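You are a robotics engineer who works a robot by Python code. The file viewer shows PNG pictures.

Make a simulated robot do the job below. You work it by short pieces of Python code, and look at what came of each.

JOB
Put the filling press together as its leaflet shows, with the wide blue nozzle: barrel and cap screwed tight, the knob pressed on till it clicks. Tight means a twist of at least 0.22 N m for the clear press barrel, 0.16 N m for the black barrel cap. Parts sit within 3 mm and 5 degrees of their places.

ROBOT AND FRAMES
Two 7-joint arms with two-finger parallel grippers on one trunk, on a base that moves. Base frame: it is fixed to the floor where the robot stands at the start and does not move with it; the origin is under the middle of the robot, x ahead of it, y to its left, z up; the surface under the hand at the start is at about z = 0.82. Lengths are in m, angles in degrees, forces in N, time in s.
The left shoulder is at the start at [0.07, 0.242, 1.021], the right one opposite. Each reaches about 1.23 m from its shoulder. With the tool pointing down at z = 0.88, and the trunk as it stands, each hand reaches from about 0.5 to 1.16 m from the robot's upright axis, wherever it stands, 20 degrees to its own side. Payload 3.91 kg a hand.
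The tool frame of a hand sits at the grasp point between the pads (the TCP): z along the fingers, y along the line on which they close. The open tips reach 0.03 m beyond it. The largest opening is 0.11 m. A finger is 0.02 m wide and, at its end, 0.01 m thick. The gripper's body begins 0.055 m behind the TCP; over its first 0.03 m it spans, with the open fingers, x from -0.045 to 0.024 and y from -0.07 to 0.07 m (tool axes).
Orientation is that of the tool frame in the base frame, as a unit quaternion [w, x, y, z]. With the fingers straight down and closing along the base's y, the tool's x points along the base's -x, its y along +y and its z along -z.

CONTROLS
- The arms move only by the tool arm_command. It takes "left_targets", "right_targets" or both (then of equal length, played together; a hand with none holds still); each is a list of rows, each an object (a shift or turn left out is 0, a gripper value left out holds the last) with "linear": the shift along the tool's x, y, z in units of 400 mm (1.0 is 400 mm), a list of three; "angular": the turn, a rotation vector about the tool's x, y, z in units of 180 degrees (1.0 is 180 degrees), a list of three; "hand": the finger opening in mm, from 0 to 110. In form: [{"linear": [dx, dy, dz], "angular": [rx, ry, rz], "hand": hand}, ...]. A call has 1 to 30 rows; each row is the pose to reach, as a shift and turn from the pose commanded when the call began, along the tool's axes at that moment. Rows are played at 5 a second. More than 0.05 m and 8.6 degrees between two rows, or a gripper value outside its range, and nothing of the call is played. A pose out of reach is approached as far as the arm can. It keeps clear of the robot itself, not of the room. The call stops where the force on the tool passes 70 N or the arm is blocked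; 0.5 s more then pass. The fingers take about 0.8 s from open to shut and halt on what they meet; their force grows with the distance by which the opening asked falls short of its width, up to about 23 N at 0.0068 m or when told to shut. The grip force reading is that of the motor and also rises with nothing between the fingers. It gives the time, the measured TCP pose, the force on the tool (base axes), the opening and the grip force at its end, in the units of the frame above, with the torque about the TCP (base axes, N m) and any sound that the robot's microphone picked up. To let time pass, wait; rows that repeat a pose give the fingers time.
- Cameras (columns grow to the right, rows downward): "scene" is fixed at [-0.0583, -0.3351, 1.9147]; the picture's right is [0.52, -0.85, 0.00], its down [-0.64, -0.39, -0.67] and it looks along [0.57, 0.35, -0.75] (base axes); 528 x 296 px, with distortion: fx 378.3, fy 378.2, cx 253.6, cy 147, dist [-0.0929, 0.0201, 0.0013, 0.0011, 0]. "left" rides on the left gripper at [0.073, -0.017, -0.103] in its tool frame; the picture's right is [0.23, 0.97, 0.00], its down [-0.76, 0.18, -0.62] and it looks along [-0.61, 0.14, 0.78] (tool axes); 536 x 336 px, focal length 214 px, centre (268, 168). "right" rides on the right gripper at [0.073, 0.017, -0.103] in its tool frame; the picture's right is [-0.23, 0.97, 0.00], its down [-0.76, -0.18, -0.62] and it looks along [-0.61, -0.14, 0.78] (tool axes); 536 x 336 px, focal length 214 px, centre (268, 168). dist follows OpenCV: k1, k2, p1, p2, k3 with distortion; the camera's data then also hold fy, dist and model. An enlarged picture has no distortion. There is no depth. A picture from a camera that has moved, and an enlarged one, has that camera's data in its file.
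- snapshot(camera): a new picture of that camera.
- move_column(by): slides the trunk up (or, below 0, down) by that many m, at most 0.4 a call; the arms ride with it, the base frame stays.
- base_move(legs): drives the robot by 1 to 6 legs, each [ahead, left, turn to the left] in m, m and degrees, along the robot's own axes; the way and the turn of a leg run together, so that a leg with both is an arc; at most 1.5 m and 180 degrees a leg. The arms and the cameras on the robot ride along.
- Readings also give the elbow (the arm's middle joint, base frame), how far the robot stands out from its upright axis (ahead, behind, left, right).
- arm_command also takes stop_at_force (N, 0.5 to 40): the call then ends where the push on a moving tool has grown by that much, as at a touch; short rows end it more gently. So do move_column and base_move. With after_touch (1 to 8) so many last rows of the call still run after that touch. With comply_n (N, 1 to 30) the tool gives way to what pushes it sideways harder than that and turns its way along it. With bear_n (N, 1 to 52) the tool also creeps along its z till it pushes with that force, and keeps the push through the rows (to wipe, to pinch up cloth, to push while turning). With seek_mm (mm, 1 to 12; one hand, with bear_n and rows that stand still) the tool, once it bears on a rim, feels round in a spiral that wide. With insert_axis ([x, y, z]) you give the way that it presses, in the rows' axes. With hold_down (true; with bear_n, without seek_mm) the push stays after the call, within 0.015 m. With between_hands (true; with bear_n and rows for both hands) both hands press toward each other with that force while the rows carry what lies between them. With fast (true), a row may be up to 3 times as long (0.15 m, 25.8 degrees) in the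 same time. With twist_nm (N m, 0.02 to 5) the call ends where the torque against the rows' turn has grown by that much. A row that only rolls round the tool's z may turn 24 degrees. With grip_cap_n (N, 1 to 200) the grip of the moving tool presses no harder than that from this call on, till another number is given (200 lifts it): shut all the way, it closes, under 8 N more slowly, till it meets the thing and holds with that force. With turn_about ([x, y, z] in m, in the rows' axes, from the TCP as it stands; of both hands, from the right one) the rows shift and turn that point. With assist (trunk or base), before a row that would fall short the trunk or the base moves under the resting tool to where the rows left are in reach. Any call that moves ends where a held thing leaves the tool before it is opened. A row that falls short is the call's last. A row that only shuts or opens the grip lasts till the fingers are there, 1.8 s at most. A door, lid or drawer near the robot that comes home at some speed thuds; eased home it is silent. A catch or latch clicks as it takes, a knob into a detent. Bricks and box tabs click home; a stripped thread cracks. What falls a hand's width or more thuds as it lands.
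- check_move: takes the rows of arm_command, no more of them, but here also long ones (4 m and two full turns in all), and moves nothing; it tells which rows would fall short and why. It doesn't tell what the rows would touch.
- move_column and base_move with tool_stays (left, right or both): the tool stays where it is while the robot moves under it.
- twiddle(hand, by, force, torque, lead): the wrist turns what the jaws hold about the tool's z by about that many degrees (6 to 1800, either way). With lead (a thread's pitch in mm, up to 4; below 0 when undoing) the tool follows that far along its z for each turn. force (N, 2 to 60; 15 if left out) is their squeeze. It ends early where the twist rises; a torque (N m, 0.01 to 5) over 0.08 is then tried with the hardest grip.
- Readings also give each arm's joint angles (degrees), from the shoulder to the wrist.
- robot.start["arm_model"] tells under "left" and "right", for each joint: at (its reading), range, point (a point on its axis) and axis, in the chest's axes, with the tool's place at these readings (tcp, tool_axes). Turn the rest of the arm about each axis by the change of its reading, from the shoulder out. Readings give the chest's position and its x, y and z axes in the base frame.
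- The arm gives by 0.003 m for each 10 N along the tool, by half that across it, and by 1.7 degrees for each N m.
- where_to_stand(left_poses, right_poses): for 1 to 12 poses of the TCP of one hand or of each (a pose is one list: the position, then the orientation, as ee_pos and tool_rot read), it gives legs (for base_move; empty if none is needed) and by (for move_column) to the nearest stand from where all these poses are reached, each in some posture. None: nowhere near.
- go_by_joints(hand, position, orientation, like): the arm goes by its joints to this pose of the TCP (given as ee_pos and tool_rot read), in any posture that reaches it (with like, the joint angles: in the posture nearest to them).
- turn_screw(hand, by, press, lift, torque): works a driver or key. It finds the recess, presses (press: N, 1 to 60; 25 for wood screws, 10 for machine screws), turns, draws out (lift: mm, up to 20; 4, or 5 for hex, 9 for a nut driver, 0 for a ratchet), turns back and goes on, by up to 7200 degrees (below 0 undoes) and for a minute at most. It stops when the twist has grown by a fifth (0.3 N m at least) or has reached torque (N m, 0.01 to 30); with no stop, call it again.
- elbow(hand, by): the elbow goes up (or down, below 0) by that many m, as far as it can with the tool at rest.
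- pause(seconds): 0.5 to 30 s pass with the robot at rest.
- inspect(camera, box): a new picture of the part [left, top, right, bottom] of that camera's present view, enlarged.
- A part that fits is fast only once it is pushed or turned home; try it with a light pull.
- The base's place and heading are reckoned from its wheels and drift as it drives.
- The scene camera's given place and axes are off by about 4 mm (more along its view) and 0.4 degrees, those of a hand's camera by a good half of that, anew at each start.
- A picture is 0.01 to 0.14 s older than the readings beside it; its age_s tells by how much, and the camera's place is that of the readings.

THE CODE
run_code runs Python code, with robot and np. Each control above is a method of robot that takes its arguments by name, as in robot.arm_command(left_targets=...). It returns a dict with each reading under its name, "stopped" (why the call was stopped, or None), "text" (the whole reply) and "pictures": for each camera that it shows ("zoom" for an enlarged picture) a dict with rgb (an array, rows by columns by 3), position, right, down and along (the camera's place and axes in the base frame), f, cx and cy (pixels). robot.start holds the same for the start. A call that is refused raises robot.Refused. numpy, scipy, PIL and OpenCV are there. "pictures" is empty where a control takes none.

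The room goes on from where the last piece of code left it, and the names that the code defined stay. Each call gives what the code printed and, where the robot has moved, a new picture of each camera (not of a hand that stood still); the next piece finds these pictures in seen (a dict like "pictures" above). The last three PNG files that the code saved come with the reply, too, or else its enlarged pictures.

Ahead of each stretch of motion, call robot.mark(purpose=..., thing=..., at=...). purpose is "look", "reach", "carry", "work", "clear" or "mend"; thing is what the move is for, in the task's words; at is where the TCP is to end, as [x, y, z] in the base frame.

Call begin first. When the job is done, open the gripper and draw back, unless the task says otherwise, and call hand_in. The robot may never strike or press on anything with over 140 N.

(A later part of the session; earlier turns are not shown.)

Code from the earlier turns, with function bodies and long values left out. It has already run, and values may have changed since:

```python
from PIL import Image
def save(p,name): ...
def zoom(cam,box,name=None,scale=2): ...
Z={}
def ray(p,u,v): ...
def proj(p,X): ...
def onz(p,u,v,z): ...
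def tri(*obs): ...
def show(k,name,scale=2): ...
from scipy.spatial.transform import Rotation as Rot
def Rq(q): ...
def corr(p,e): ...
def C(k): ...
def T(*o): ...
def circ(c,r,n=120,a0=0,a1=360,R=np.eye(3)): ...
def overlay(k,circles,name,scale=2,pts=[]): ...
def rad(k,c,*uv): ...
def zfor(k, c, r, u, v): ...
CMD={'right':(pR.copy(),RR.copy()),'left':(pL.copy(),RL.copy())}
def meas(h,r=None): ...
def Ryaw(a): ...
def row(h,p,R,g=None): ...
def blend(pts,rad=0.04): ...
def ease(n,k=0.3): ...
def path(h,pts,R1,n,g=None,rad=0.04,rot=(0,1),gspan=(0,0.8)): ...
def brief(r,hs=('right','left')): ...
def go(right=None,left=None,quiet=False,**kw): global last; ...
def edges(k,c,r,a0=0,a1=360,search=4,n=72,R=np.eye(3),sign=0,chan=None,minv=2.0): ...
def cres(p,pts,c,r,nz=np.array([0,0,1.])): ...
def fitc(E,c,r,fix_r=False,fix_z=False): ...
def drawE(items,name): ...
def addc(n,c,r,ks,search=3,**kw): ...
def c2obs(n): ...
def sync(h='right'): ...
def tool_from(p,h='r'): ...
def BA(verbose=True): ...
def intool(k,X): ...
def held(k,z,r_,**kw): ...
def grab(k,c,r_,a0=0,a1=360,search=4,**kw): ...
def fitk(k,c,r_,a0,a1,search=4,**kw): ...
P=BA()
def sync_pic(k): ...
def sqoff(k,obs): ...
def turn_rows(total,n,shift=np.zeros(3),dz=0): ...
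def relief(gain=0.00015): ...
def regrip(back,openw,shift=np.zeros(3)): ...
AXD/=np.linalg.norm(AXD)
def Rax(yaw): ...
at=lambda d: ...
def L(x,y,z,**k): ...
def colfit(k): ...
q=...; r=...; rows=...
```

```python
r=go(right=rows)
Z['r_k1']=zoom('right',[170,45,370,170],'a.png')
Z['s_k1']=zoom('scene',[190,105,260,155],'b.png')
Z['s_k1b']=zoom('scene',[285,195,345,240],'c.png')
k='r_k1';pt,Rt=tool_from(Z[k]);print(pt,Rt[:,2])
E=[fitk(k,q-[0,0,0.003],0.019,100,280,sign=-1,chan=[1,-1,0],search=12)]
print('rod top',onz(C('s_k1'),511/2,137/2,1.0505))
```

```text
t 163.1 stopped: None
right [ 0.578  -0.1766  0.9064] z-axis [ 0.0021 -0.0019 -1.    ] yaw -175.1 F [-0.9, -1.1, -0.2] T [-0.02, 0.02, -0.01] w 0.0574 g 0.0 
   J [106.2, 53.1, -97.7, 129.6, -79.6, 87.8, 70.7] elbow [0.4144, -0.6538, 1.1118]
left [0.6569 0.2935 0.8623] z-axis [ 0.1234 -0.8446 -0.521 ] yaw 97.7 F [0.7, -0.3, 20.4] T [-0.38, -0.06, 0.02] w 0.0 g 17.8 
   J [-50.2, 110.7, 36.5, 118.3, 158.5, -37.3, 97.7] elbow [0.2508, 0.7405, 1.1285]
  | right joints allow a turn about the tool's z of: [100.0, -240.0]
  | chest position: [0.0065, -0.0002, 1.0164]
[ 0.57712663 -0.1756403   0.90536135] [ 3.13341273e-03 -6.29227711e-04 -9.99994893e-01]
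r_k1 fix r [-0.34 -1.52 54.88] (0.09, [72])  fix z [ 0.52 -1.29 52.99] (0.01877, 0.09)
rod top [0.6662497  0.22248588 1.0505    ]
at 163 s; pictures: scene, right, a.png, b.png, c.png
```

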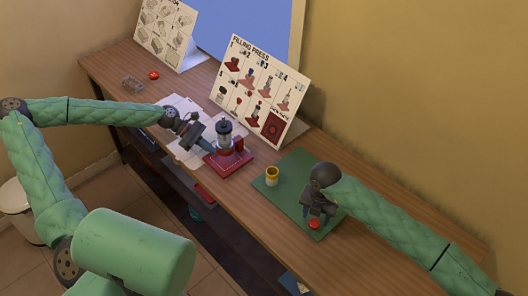

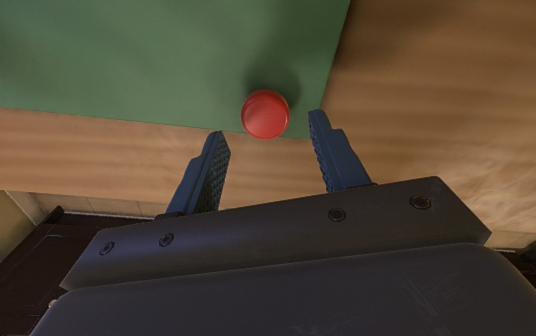

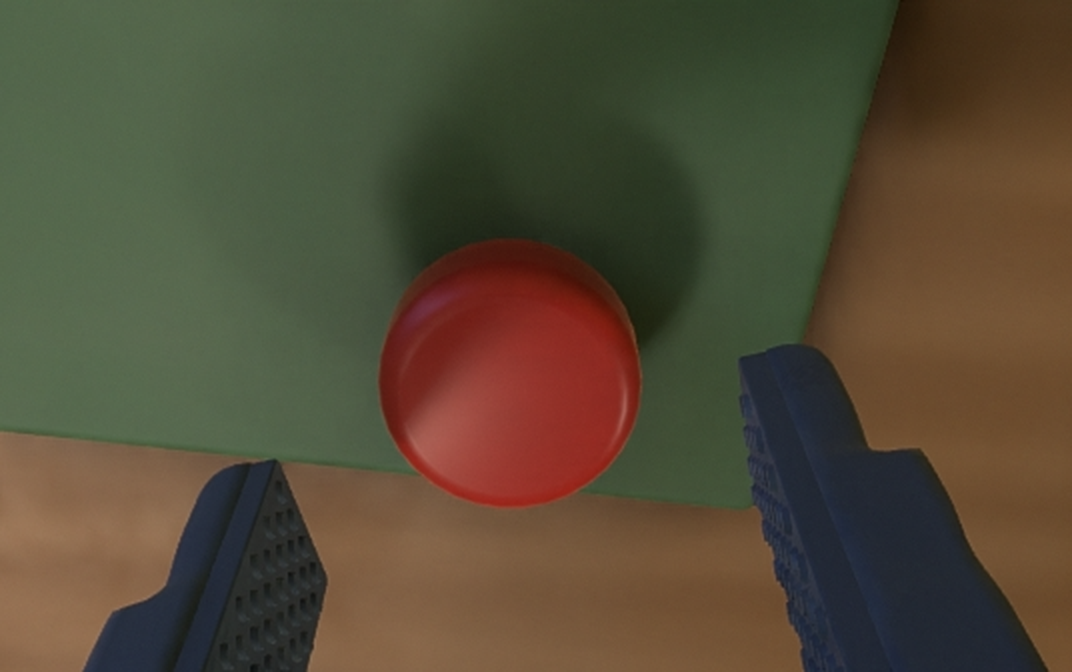

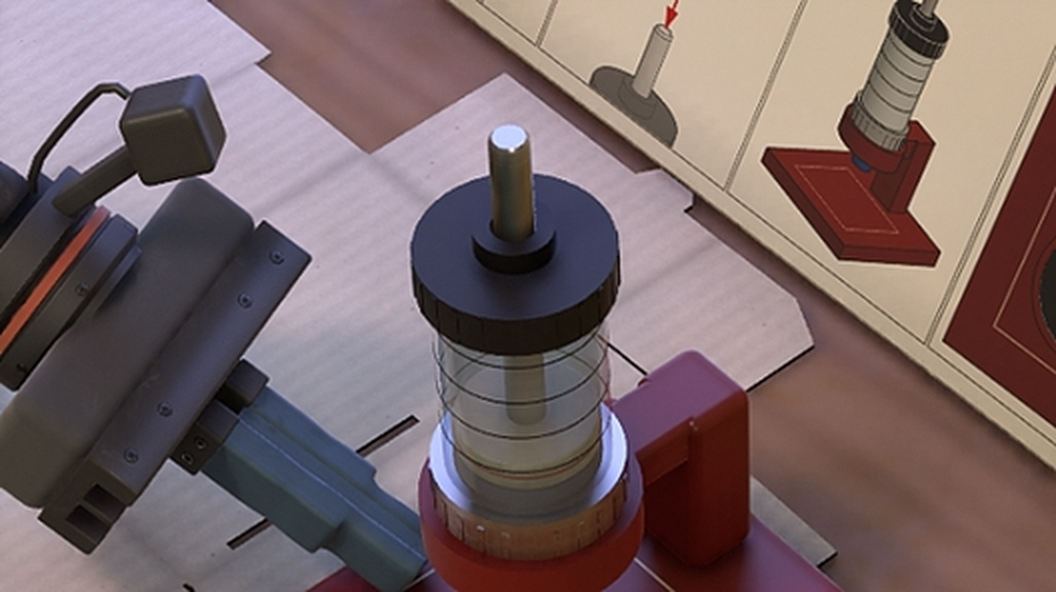

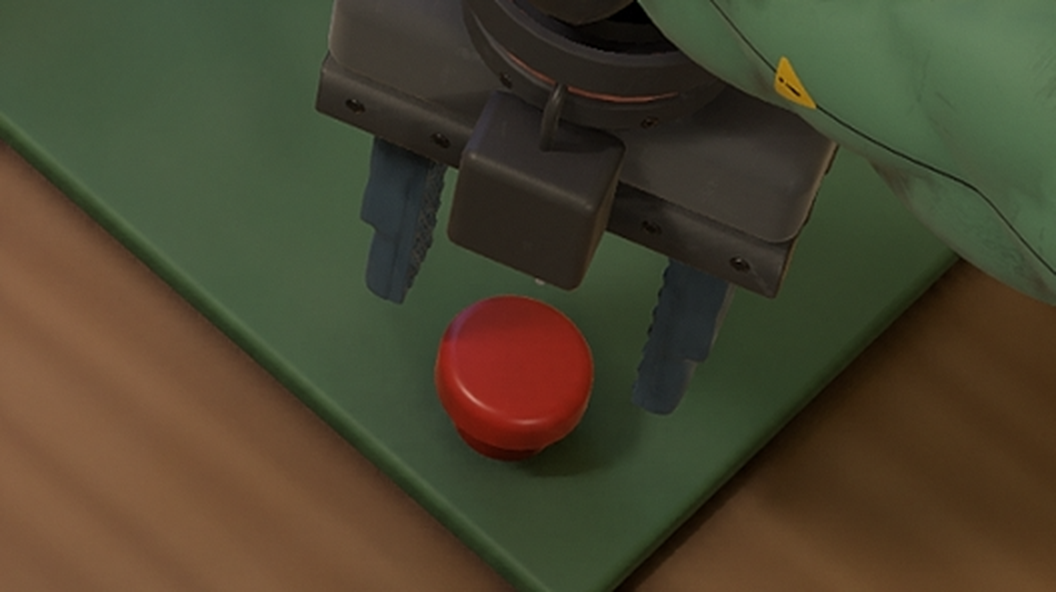

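```python
RGc=[1,-1,0]
def azim(k,c): return np.degrees(np.arctan2(*(np.array(Z[k]['position'])-c)[1::-1]))
qf=np.array([0.5785,-0.175,0.852]);qn=np.array([0.5785,-0.175,0.843])
Ef=[grab(k,qf,0.0188,azim(k,q)+100,azim(k,q)+260,sign=-1,chan=RGc,search=12) for k in('r_k1','s_k1b','r_mat','r_p1k')]
En=[grab(k,qn,0.019,azim(k,q)-70,azim(k,q)+70,sign=-1,chan=RGc,search=9) for k in('r_k1',)]
print(fitc(Ef[:3],qf,0.0188))
for e in Ef: print(e[0],fitc([e],qf,0.0188,fix_z=True))
for z in(0.841,0.843,0.845):
    f=fitc(En,np.r_[qn[:2],z],0.019,fix_z=True);print(f,np.round(intool('r_k1',f[0])*1000,2))
drawE(Ef+En,'a.png')
c=fitc([Ef[3]],qf,0.0188,fix_z=True)[0]
overlay('r_p1k',[([*c[:2],0.852],0.0188),([*c[:2],0.843],0.019),([*c[:2],0.830],0.013)],'b.png')
c=fitc([Ef[1]],qf,0.0188,fix_z=True)[0]
overlay('s_k1b',[([*c[:2],0.852],0.0188),([*c[:2],0.843],0.019),([*c[:2],0.830],0.013)],'c.png')
```

```text
(array([ 0.57883, -0.17486,  0.85363]), 0.01915, 0.67, [72, 72, 72])
r_k1 (array([ 0.57744, -0.1743 ,  0.852  ]), 0.01874, 0.06, [72])
s_k1b (array([ 0.5803 , -0.17505,  0.852  ]), 0.01862, 0.07, [72])
r_mat (array([ 0.58067, -0.17595,  0.852  ]), 0.01876, 0.08, [72])
r_p1k (array([ 0.58127, -0.17617,  0.852  ]), 0.01847, 0.14, [70])
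(array([ 0.57689, -0.17425,  0.841  ]), 0.01927, 0.15, [72]) [-0.31 -1.46 64.36]
(array([ 0.57777, -0.1744 ,  0.843  ]), 0.01904, 0.15, [72]) [ 0.56 -1.24 62.36]
(array([ 0.57865, -0.17455,  0.845  ]), 0.0188, 0.15, [72]) [ 1.43 -1.01 60.37]
at 163 s; pictures: a.png, b.png, c.png
```

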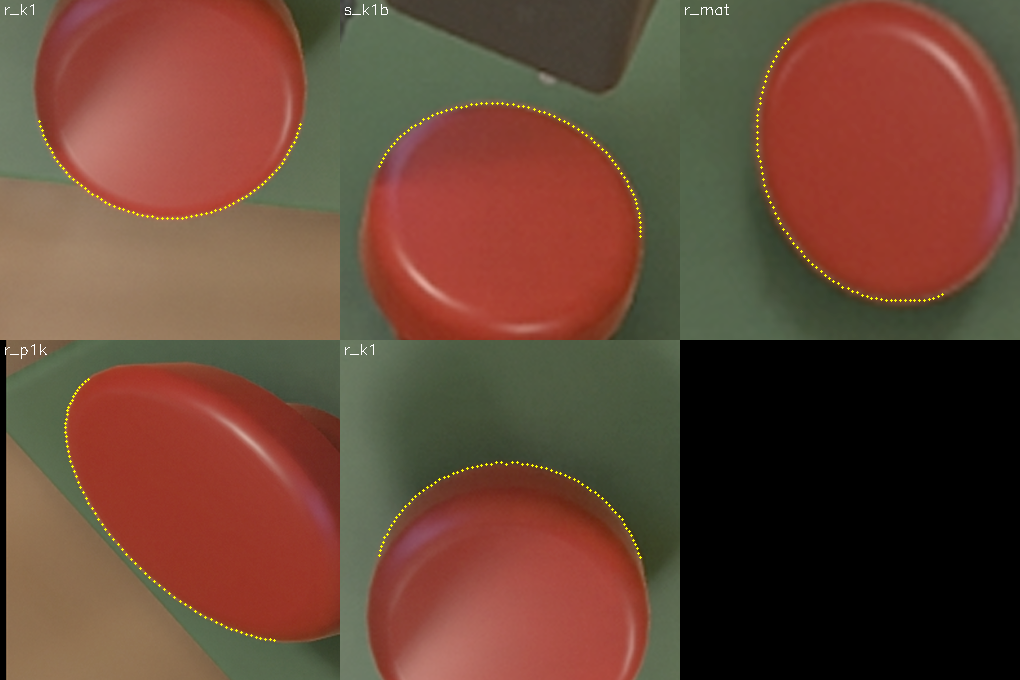

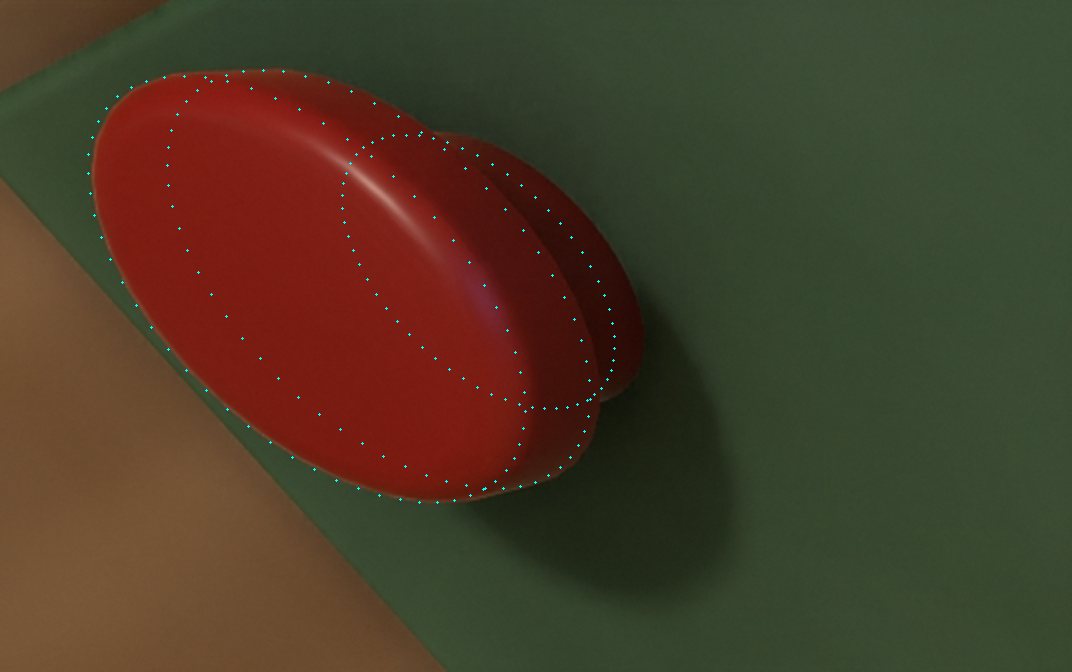

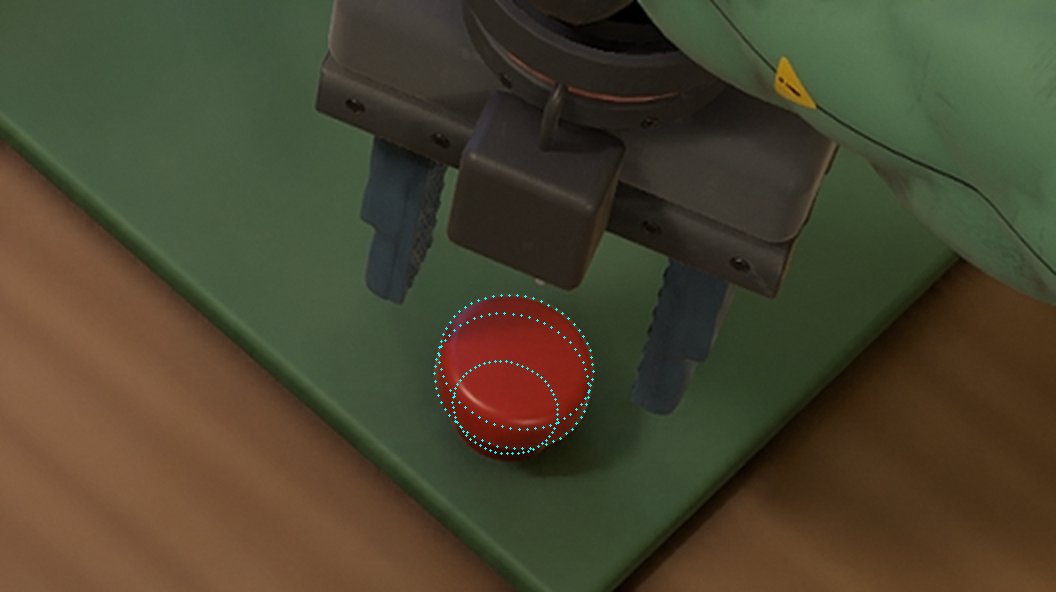

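```python
CMD['right']=(np.array([0.5785,-0.176,0.9057]),Rot.from_matrix([Ryaw(-175),Rt,meas('right')[1]]).mean().as_matrix())
p0,R0=CMD['right']; t=p0+R0@[0.0005,-0.0011,0.039]
r=go(right=path('right',[t+[0,0,0.022],t],Ryaw(-175),6,g=50,rad=0.008),quiet=True)
r=go(right=[{'hand':0}]*2)
Z['r_k2']=zoom('right',[190,85,350,185],'a.png')
def knobfit(k,z=0.0143):
    pt,Rt=tool_from(Z[k]);print(np.round(pt,4),np.round(Rt[:,2],4));a=azim(k,pt)
    return [fitk(k,pt+Rt@[0,0,z],0.01872,a+100,a+260,sign=-1,chan=RGc,search=10),fitk(k,pt+Rt@[0,0,z+0.0095],0.0191,a-65,a+65,sign=-1,chan=RGc,search=10)]
drawE(knobfit('r_k2'),'b.png')
```

```text
t 165.6 stopped: None
right [ 0.5779 -0.1752  0.8669] z-axis [ 1.e-04 -2.e-03 -1.e+00] yaw -175.2 F [0.0, -1.1, -0.5] T [-0.01, -0.02, 0.02] w 0.0365 g 23.2 
   J [103.9, 52.8, -100.0, 130.1, -83.3, 85.5, 71.4] elbow [0.4172, -0.6506, 1.0962]
left [0.6567 0.2935 0.8623] z-axis [ 0.1234 -0.8446 -0.521 ] yaw 97.7 F [-0.4, -1.1, 20.2] T [-0.41, -0.09, 0.01] w 0.0 g 18.4 
   J [-50.1, 110.7, 36.5, 118.3, 158.5, -37.4, 97.7] elbow [0.2508, 0.7405, 1.1285]
  | right joints allow a turn about the tool's z of: [100.0, -240.0]
  | chest position: [0.0065, -0.0001, 1.0163]
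[ 0.5778 -0.1753  0.8666] [ 0.0013 -0.0031 -1.    ]
r_k2 fix r [-1.57 -0.52 15.9 ] (0.17, [72])  fix z [-0.56 -0.27 14.3 ] (0.01846, 0.17)
r_k2 fix r [ 0.4  -0.15 22.79] (0.18, [58])  fix z [-0.18 -0.29 23.8 ] (0.01926, 0.18)
at 166 s; pictures: scene, right, a.png, b.png
```

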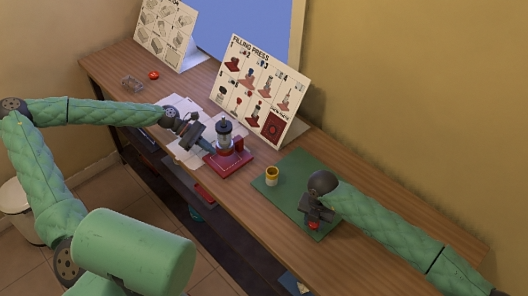

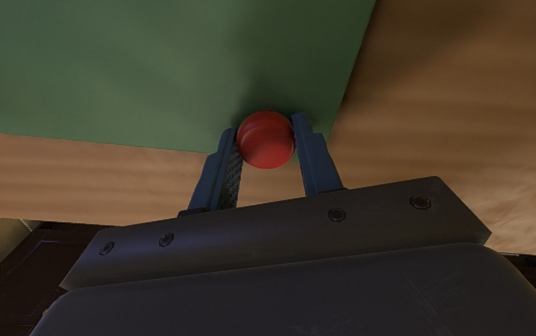

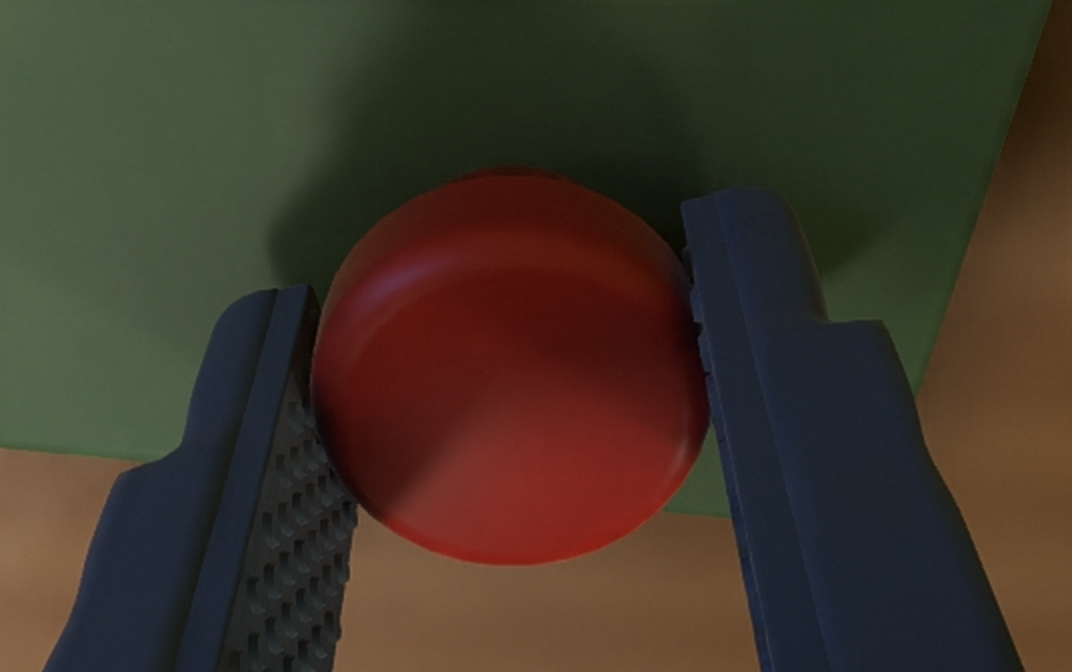

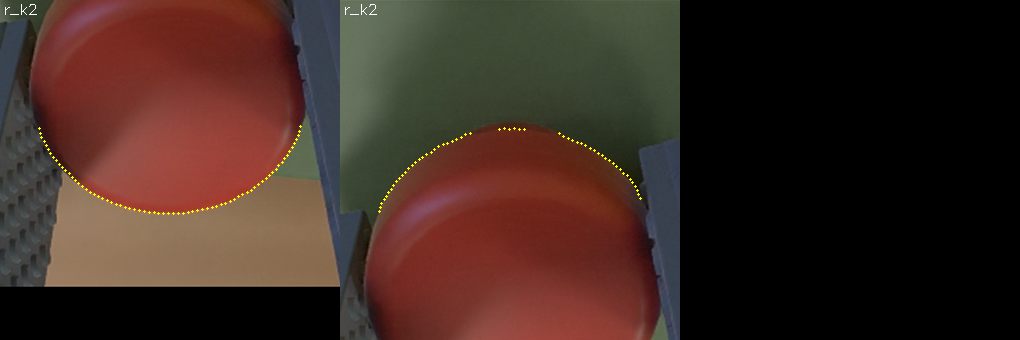

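```python
RT=onz(C('s_k1'),509.5/2,137/2,1.0505)
robot.mark(purpose="carry",thing="red knob",at=[float(RT[0]),float(RT[1]),1.085])
p0,R0=CMD['right']; h=RT-AXD*0.073
rows=path('right',[p0+[0.005,0.01,0.2],h+[0,0,0.018],h],Rax(-175),19,rad=[0.15,0.03],rot=(0.1,0.9))
ck=robot.check_move(right_targets=rows)['text'];print(ck)
print([np.round(p0+R0@np.array(w['linear'])*0.4,3) for w in rows[-8:]])
if 'every row' in ck:
    r=go(right=rows)
    Z['r_k3']=zoom('right',[200,45,340,133],'a.png')
    Z['r_k3h']=zoom('right',[190,85,350,185]); E=knobfit('r_k3h')
    Z['s_k3']=zoom('scene',[190,92,260,142],'b.png')
```

```text
every row is in reach
[array([0.629, 0.048, 1.108]), array([0.637, 0.084, 1.115]), array([0.644, 0.121, 1.122]), array([0.652, 0.156, 1.129]), array([0.658, 0.186, 1.135]), array([0.663, 0.21 , 1.137]), array([0.666, 0.221, 1.129]), array([0.666, 0.222, 1.123])]
t 169.9 stopped: None
right [0.6662 0.2217 1.1248] z-axis [-4.000e-04  1.000e-02 -9.999e-01] yaw -175.1 F [-0.5, 1.0, 0.5] T [0.02, -0.01, 0.02] w 0.0365 g 23.2 
   J [116.8, 7.0, -89.2, 87.5, -63.9, 94.2, 76.9] elbow [0.5532, -0.2696, 1.2618]
left [0.6574 0.2934 0.8623] z-axis [ 0.1216 -0.8459 -0.5194] yaw 97.7 F [0.4, 0.1, 19.0] T [-0.43, -0.06, 0.02] w 0.0 g 18.3 
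   J [-49.9, 111.0, 36.5, 118.5, 158.4, -37.0, 98.1] elbow [0.2543, 0.7394, 1.1315]
  | right joints allow a turn about the tool's z of: [130.0, -250.0]
  | chest position: [0.0075, 0.0039, 1.0163]
[0.6651 0.2224 1.1238] [ 0.0027  0.0083 -1.    ]
r_k3h fix r [-1.31 -0.59 15.58] (0.17, [72])  fix z [-0.52 -0.39 14.3 ] (0.01851, 0.17)
r_k3h fix r [-0.31 -0.36 24.35] (0.15, [52])  fix z [ 1.00e-02 -2.90e-01  2.38e+01] (0.01902, 0.15)
at 170 s; pictures: scene, right, a.png, b.png
```

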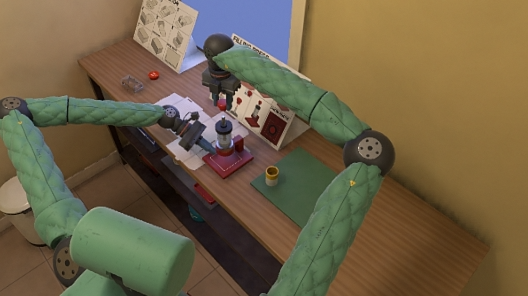

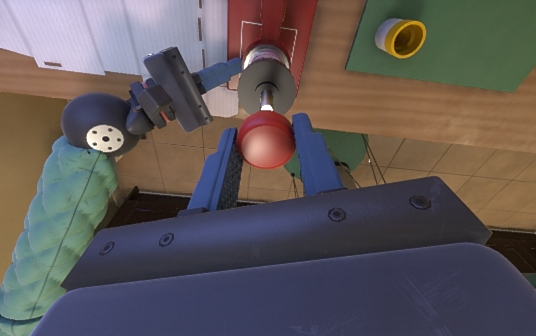

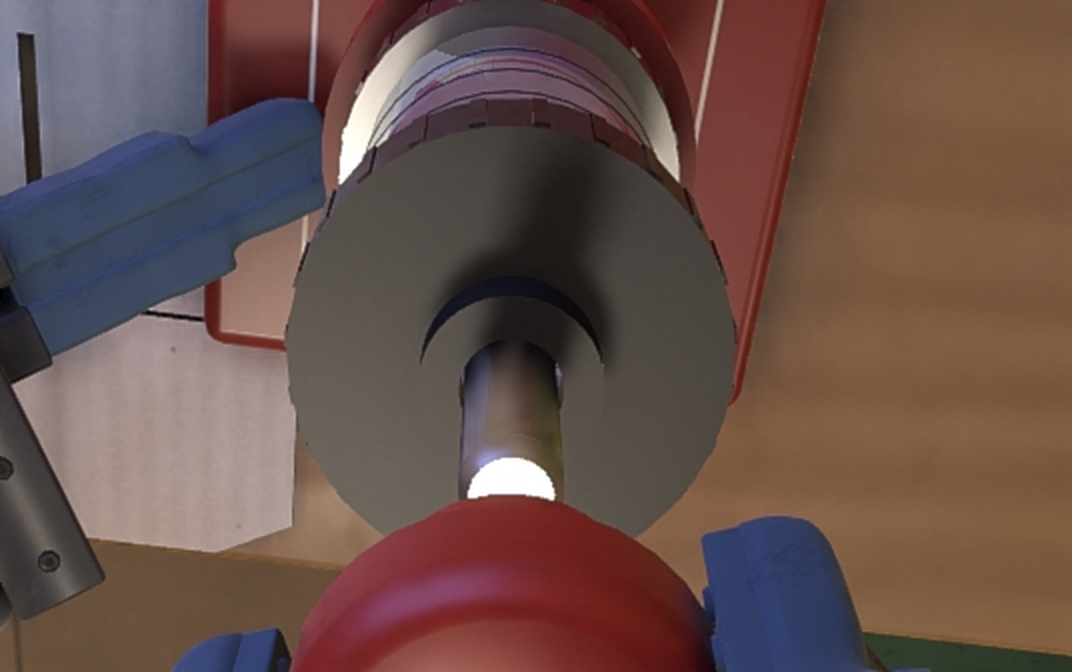

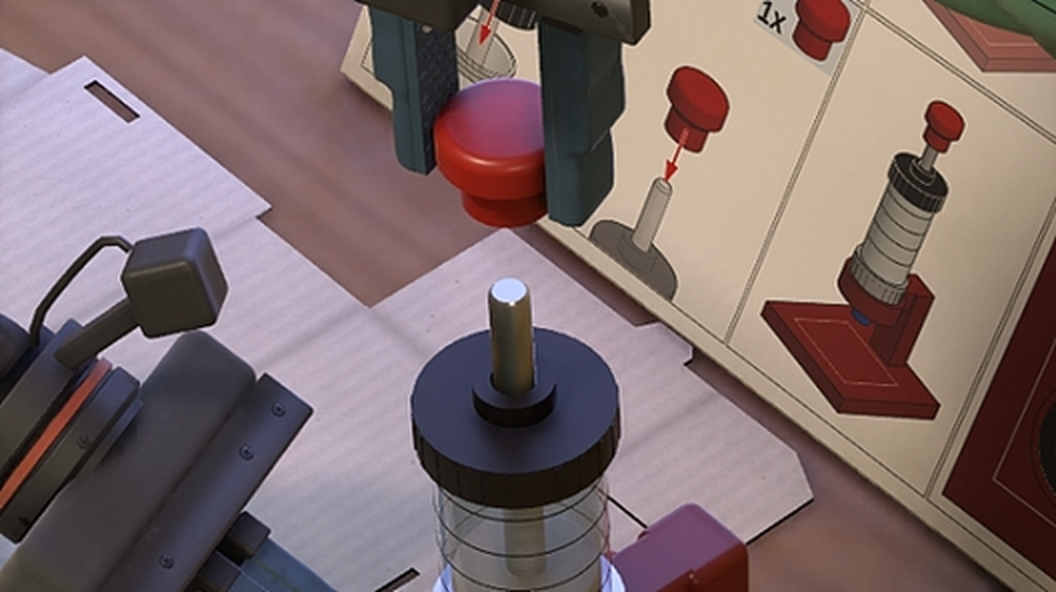

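```python
k='r_k3';pt,Rt=tool_from(Z[k]);a=azim(k,pt)
E=[fitk(k,pt+Rt@[0,0,0.0735],0.0049,a-75,a+75,sign=-1,search=6),fitk(k,pt+Rt@[0,0,0.1165],0.0291,a-140,a+140,sign=0,search=4)]
k='r_c11';p2,R2=tool_from(Z[k]);a2=azim(k,p2)
E+=[fitk(k,p2+R2@[0,0,0.0186],0.0291,a2-150,a2+150,sign=0,search=4),fitk(k,p2+R2@[0.0003,0,-0.0245],0.0048,a2-180,a2+180,sign=0,search=4)]
k='s_k3';a3=azim(k,pt)
E+=[fitk(k,pt+Rt@[0,0,0.0143],0.0186,a3+150,a3+265,sign=-1,chan=RGc,search=5),fitk(k,pt+Rt@[0,0,0.0375],0.013,a3-80,a3+50,sign=-1,chan=RGc,search=5),fitk(k,RT,0.0048,0,360,sign=-1,search=3)]
print('tool axis at',pt+Rt@[0,0,0.0143],pt+Rt@[0,0,0.0375],pt+Rt@[0,0,0.0735])
drawE(E,'a.png')
```

```text
r_k3 fix r [-7.47 -1.32 93.97] (0.16, [42])  fix z [ 0.82  0.66 73.5 ] (0.00439, 0.16)
r_k3 fix r [ 9.0000e-02 -3.6000e-01  1.1983e+02] (0.5, [37])  fix z [ 1.1700e+00 -9.0000e-02  1.1651e+02] (0.02866, 0.5)
r_c11 fix r [ 0.61  0.77 15.42] (0.3, [65])  fix z [-1.33  0.32 18.59] (0.0299, 0.3)
r_c11 fix r [ -1.22   0.43 -24.19] (0.18, [65])  fix z [ -0.91   0.5  -24.5 ] (0.00478, 0.18)
s_k3 (array([0.65935, 0.21499, 1.11995]), 0.0186, 0.19, [72]) (array([0.66882, 0.22229, 1.10949]), 0.01881, 0.19, [72])
s_k3 (array([0.69125, 0.23991, 1.05823]), 0.013, 0.09, [72]) (array([0.66666, 0.22103, 1.08629]), 0.01256, 0.09, [72])
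s_k3 (array([0.67366, 0.22884, 1.04139]), 0.0048, 0.1, [69]) (array([0.66602, 0.22295, 1.0505 ]), 0.00475, 0.1, [69])
tool axis at [0.66512037 0.22247181 1.10948968] [0.66518378 0.2226645  1.08629057] [0.66528218 0.2229635  1.05029194]
at 170 s; pictures: a.png
```

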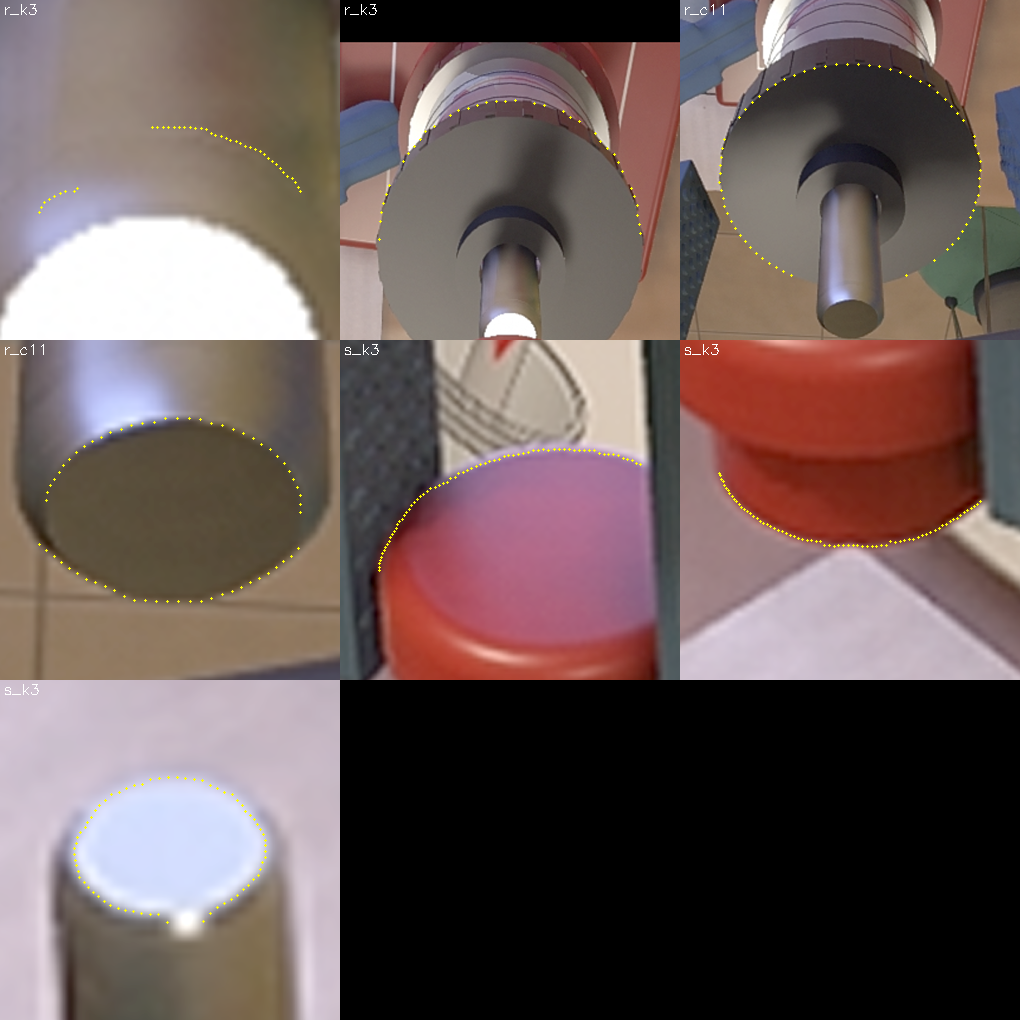

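```python
k='r_k3'
c=onz(C(k),511.5/2,497/2,pt[2]-0.0737)
E=[fitk(k,c,0.0049,a-75,a+75,sign=-1,search=4)]
c=onz(C(k),511/2,355/2,pt[2]-0.1165)
E+=[fitk(k,c,0.0291,a-140,a+140,sign=0,search=3),fitk(k,onz(C(k),512/2,378/2,pt[2]-0.1085),0.012,a-75,a+75,sign=-1,search=3)]
drawE(E,'a.png')
lat=np.array([0.61,-0.79,0])
print('scene lateral: knob stem - rod along axis, mm',(np.array([0.66666,0.22103,1.08629])+Rt[:,2]*0.036-np.array([0.66602,0.22295,1.0505]))@lat*1000, 'lat in tool',Rt.T@lat)
```

```text
r_k3 fix r [-2.09 -0.68 73.41] (0.09, [72])  fix z [-2.22 -0.71 73.7 ] (0.00491, 0.09)
r_k3 fix r [ -0.2   -0.39 111.43] (0.31, [35])  fix z [ -1.92  -0.82 116.5 ] (0.0298, 0.31)
r_k3 fix r [ -1.85  -0.71 106.08] (0.1, [72])  fix z [ -2.71  -0.92 108.5 ] (0.01214, 0.1)
scene lateral: knob stem - rod along axis, mm 1.731013282166724 lat in tool [ 0.53910744  0.83996382 -0.00489408]
at 170 s; pictures: a.png
```

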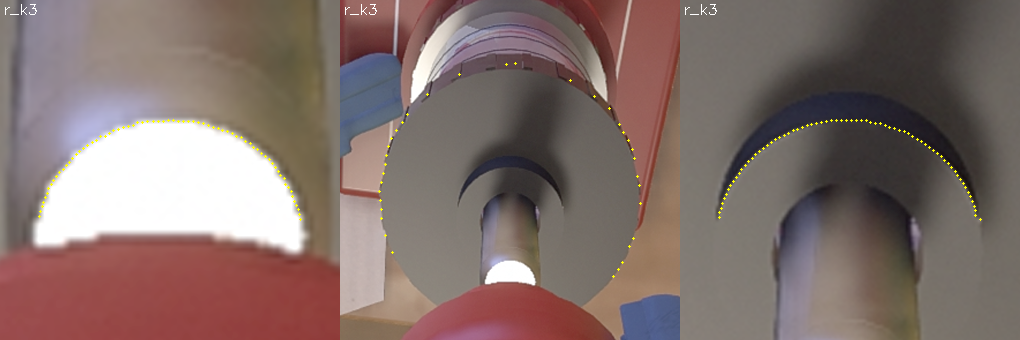

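```python
rows=[L(-1.0,-0.3,5),L(-2,-0.6,14),L(-2,-0.6,24),L(-2,-0.6,31)]
r=go(right=rows,quiet=True)
Z['r_k4']=zoom('right',[180,45,360,157],'c.png');Z['s_k4']=zoom('scene',[190,92,260,142])
k='s_k4';pt,Rt=tool_from(Z['r_k4'])
e=grab(k,np.array([RT[0],RT[1],pt[2]-0.0375]),0.0126,a3-80,a3+50,sign=-1,chan=RGc,search=6); f=fitc([e],np.array([RT[0],RT[1],pt[2]-0.0375]),0.0126,fix_z=True)
off=(f[0]-np.array([0.66602,0.22295,1.0505]))@lat*1000; print(f,'lateral',off)
if abs(off)<0.8:
    r=go(right=[L(0,0,2*(i+1)) for i in range(13)],stop_at_force=6)
Z['r_k5']=zoom('right',[180,45,360,157],'a.png');Z['s_k5']=zoom('scene',[190,100,260,150],'b.png')
Z['r_k5h']=zoom('right',[190,85,350,185]); E=knobfit('r_k5h')
```

```text
(array([0.66531, 0.22338, 1.05571]), 0.01245, 0.1, [72]) lateral -0.7727999999999818
t 173.6 stopped: stopped in row 10 (right hand): the force on the tool changed by as much as was asked; the commanded pose now lies on the row's line, as far along as the tool got
right [0.6633 0.2222 1.0786] z-axis [ 0.0016  0.0101 -0.9999] yaw -175.1 F [-1.1, -1.0, -1.0] T [-0.08, 0.07, 0.03] w 0.0365 g 22.7 
   J [115.0, 7.3, -91.4, 90.4, -65.6, 90.8, 78.2] elbow [0.5637, -0.2748, 1.244]
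left [0.6573 0.2936 0.8623] z-axis [ 0.1228 -0.8464 -0.5182] yaw 97.6 F [-1.2, -0.6, 20.0] T [-0.41, -0.06, 0.02] w 0.0 g 17.5 
   J [-50.0, 111.0, 36.5, 118.5, 158.4, -37.1, 98.0] elbow [0.2519, 0.7392, 1.133]
  | right joints allow a turn about the tool's z of: [130.0, -250.0]
  | chest position: [0.0074, 0.0038, 1.0167]
  | heard: snap
  | stopped in row 10 (right hand): the force on the tool changed by as much as was asked; the commanded pose now lies on the row's line, as far along as the tool got
[0.6637 0.2236 1.0779] [ 0.004  0.009 -1.   ]
r_k5h fix r [-1.3  -0.6  15.57] (0.16, [72])  fix z [-0.5 -0.4 14.3] (0.01852, 0.16)
r_k5h fix r [-0.44 -0.37 24.82] (0.15, [55])  fix z [ 0.15 -0.23 23.81] (0.01895, 0.15)
at 174 s; pictures: scene, right, c.png, a.png, b.png
```

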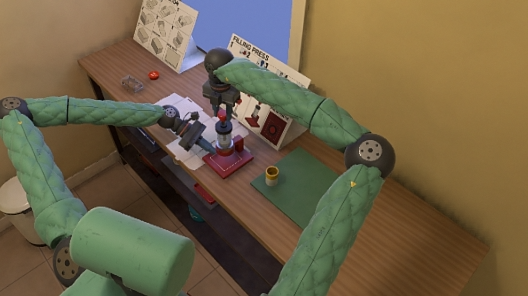

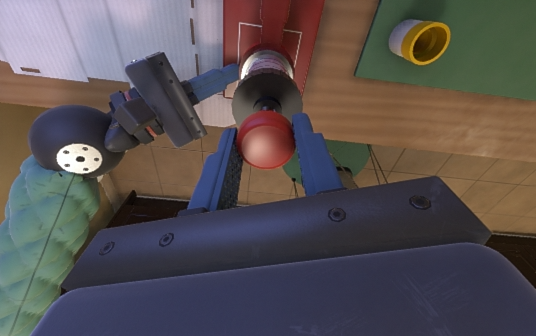

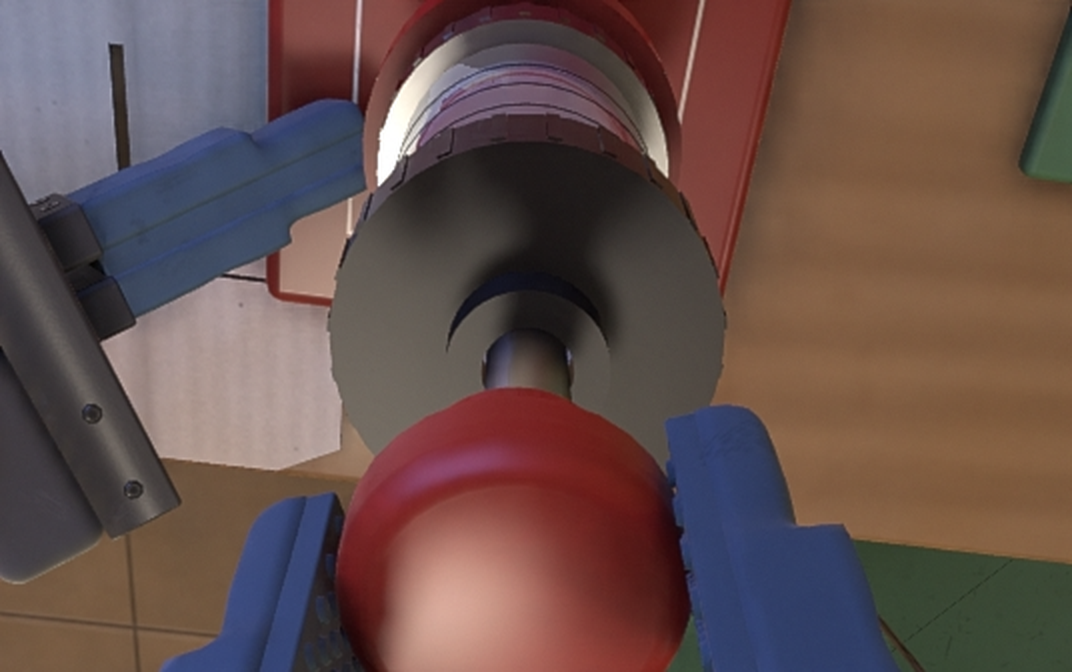

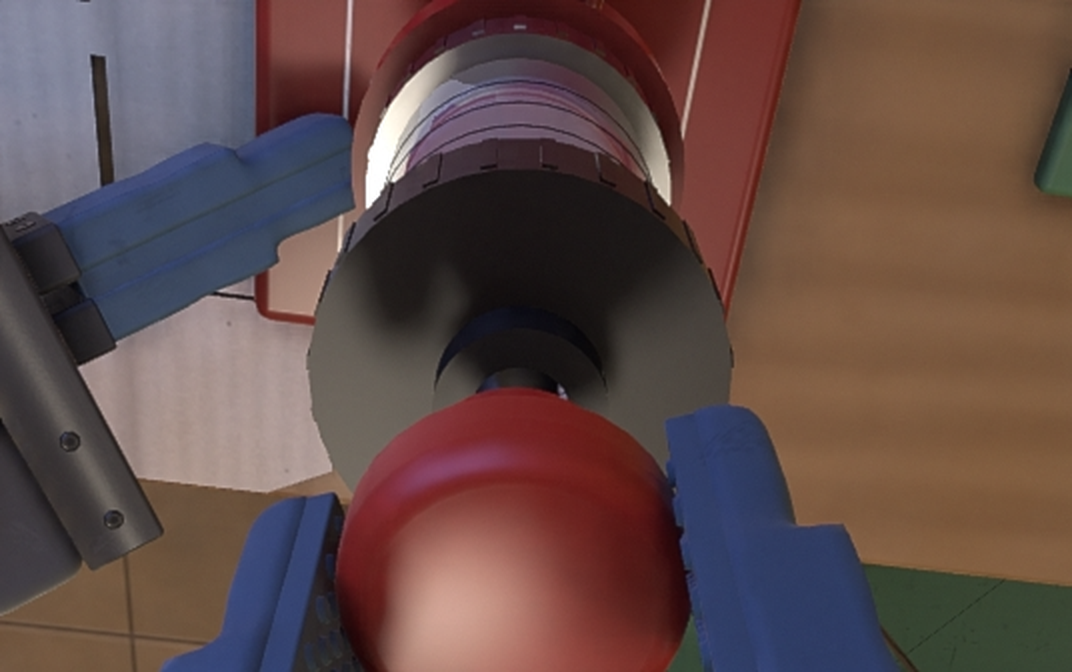

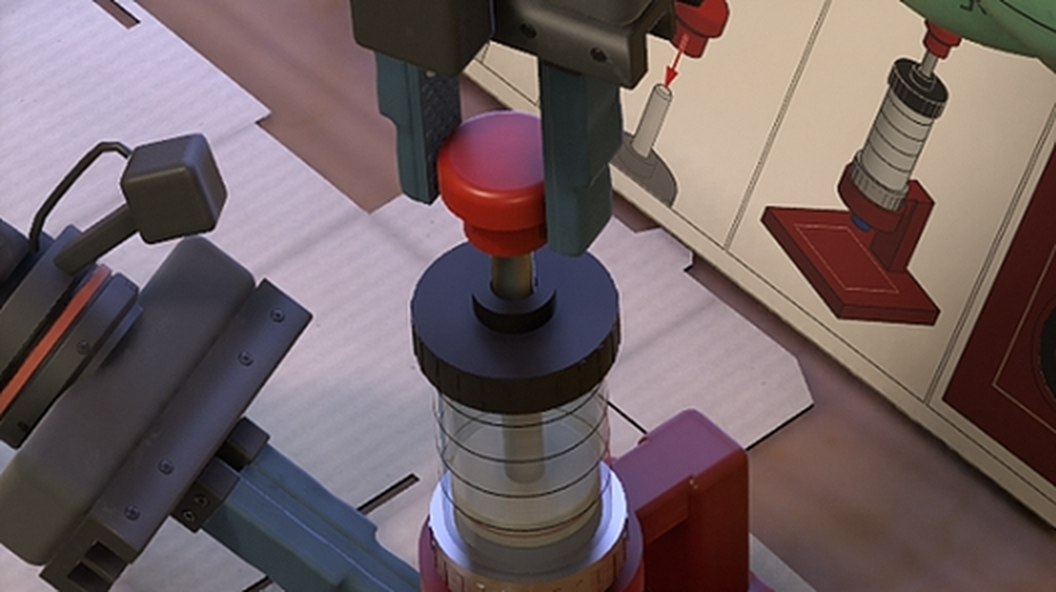

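```python
robot.mark(purpose="work",thing="press the red knob home and try it with a light pull",at=[0.664,0.2228,1.078])
r=go(right=[L(0,0,1.5*(i+1)) for i in range(7)],stop_at_force=16)
Z['s_k6']=zoom('scene',[195,110,255,155],'a.png');Z['r_k6']=zoom('right',[190,85,350,185]); E=knobfit('r_k6')
r=go(right=[L(0,0,-2*(i+1)) for i in range(4)],stop_at_force=(5+max(0,r['right_ft_force'][2])))
Z['s_k7']=zoom('scene',[195,110,255,155],'b.png');Z['r_k7']=zoom('right',[190,85,350,185]); E=knobfit('r_k7')
def side(ks,name,box=(190,0,330,296)):
    im=np.hstack([np.asarray(Z[k]['rgb']).astype('uint8')[box[1]:box[3],box[0]:box[2]] for k in ks]); Image.fromarray(im).resize((im.shape[1]*3,im.shape[0]*3),Image.LANCZOS).save(name)
side(['s_k6','s_k7'],'c.png')
```

```text
t 175.4 stopped: stopped in row 7 (right hand): the force on the tool changed by as much as was asked; the commanded pose now lies on the row's line, as far along as the tool got
right [0.6631 0.2224 1.0785] z-axis [ 0.0057  0.0082 -0.9999] yaw -175.2 F [-0.5, -1.4, 1.9] T [-0.07, 0.01, -0.01] w 0.0365 g 22.8 
   J [115.0, 7.3, -91.4, 90.5, -65.8, 90.8, 78.2] elbow [0.5637, -0.2748, 1.244]
left [0.6574 0.2926 0.8612] z-axis [ 0.1216 -0.8471 -0.5173] yaw 97.7 F [1.8, 0.0, 21.0] T [-0.36, -0.07, 0.02] w 0.0 g 17.8 
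   J [-50.0, 111.0, 36.5, 118.5, 158.5, -37.1, 98.0] elbow [0.2519, 0.7392, 1.133]
  | right joints allow a turn about the tool's z of: [130.0, -250.0]
  | chest position: [0.0072, 0.0037, 1.0166]
  | stopped in row 7 (right hand): the force on the tool changed by as much as was asked; the commanded pose now lies on the row's line, as far along as the tool got
[0.6648 0.2254 1.0782] [ 0.0071  0.0092 -0.9999]
r_k6 fix r [-1.34 -0.61 15.64] (0.17, [72])  fix z [-0.49 -0.4  14.3 ] (0.0185, 0.17)
r_k6 fix r [-0.48 -0.38 24.92] (0.16, [56])  fix z [ 0.17 -0.22 23.8 ] (0.01893, 0.16)
t 176.6 stopped: None
right [0.6631 0.2223 1.0861] z-axis [ 0.0016  0.0101 -0.9999] yaw -175.1 F [-1.4, -0.8, -1.1] T [-0.04, 0.1, 0.0] w 0.0365 g 23.5 
   J [115.3, 7.4, -91.1, 90.0, -65.4, 91.3, 78.0] elbow [0.5582, -0.2763, 1.248]
left [0.6572 0.2925 0.8612] z-axis [ 0.124  -0.8456 -0.5192] yaw 97.5 F [-0.6, -0.7, 19.3] T [-0.42, -0.06, -0.03] w 0.0 g 17.8 
   J [-49.9, 111.0, 36.5, 118.5, 158.4, -37.0, 98.0] elbow [0.2517, 0.7418, 1.13]
  | right joints allow a turn about the tool's z of: [130.0, -250.0]
  | chest position: [0.0075, 0.0039, 1.0168]
[0.6641 0.2234 1.0853] [ 0.0043  0.0114 -0.9999]
r_k7 fix r [-1.49 -0.67 15.78] (0.12, [72])  fix z [-0.57 -0.44 14.31] (0.01848, 0.12)
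r_k7 fix r [-0.47 -0.38 24.98] (0.17, [55])  fix z [ 0.2  -0.21 23.8 ] (0.01892, 0.17)
at 177 s; pictures: scene, right, a.png, b.png, c.png
```

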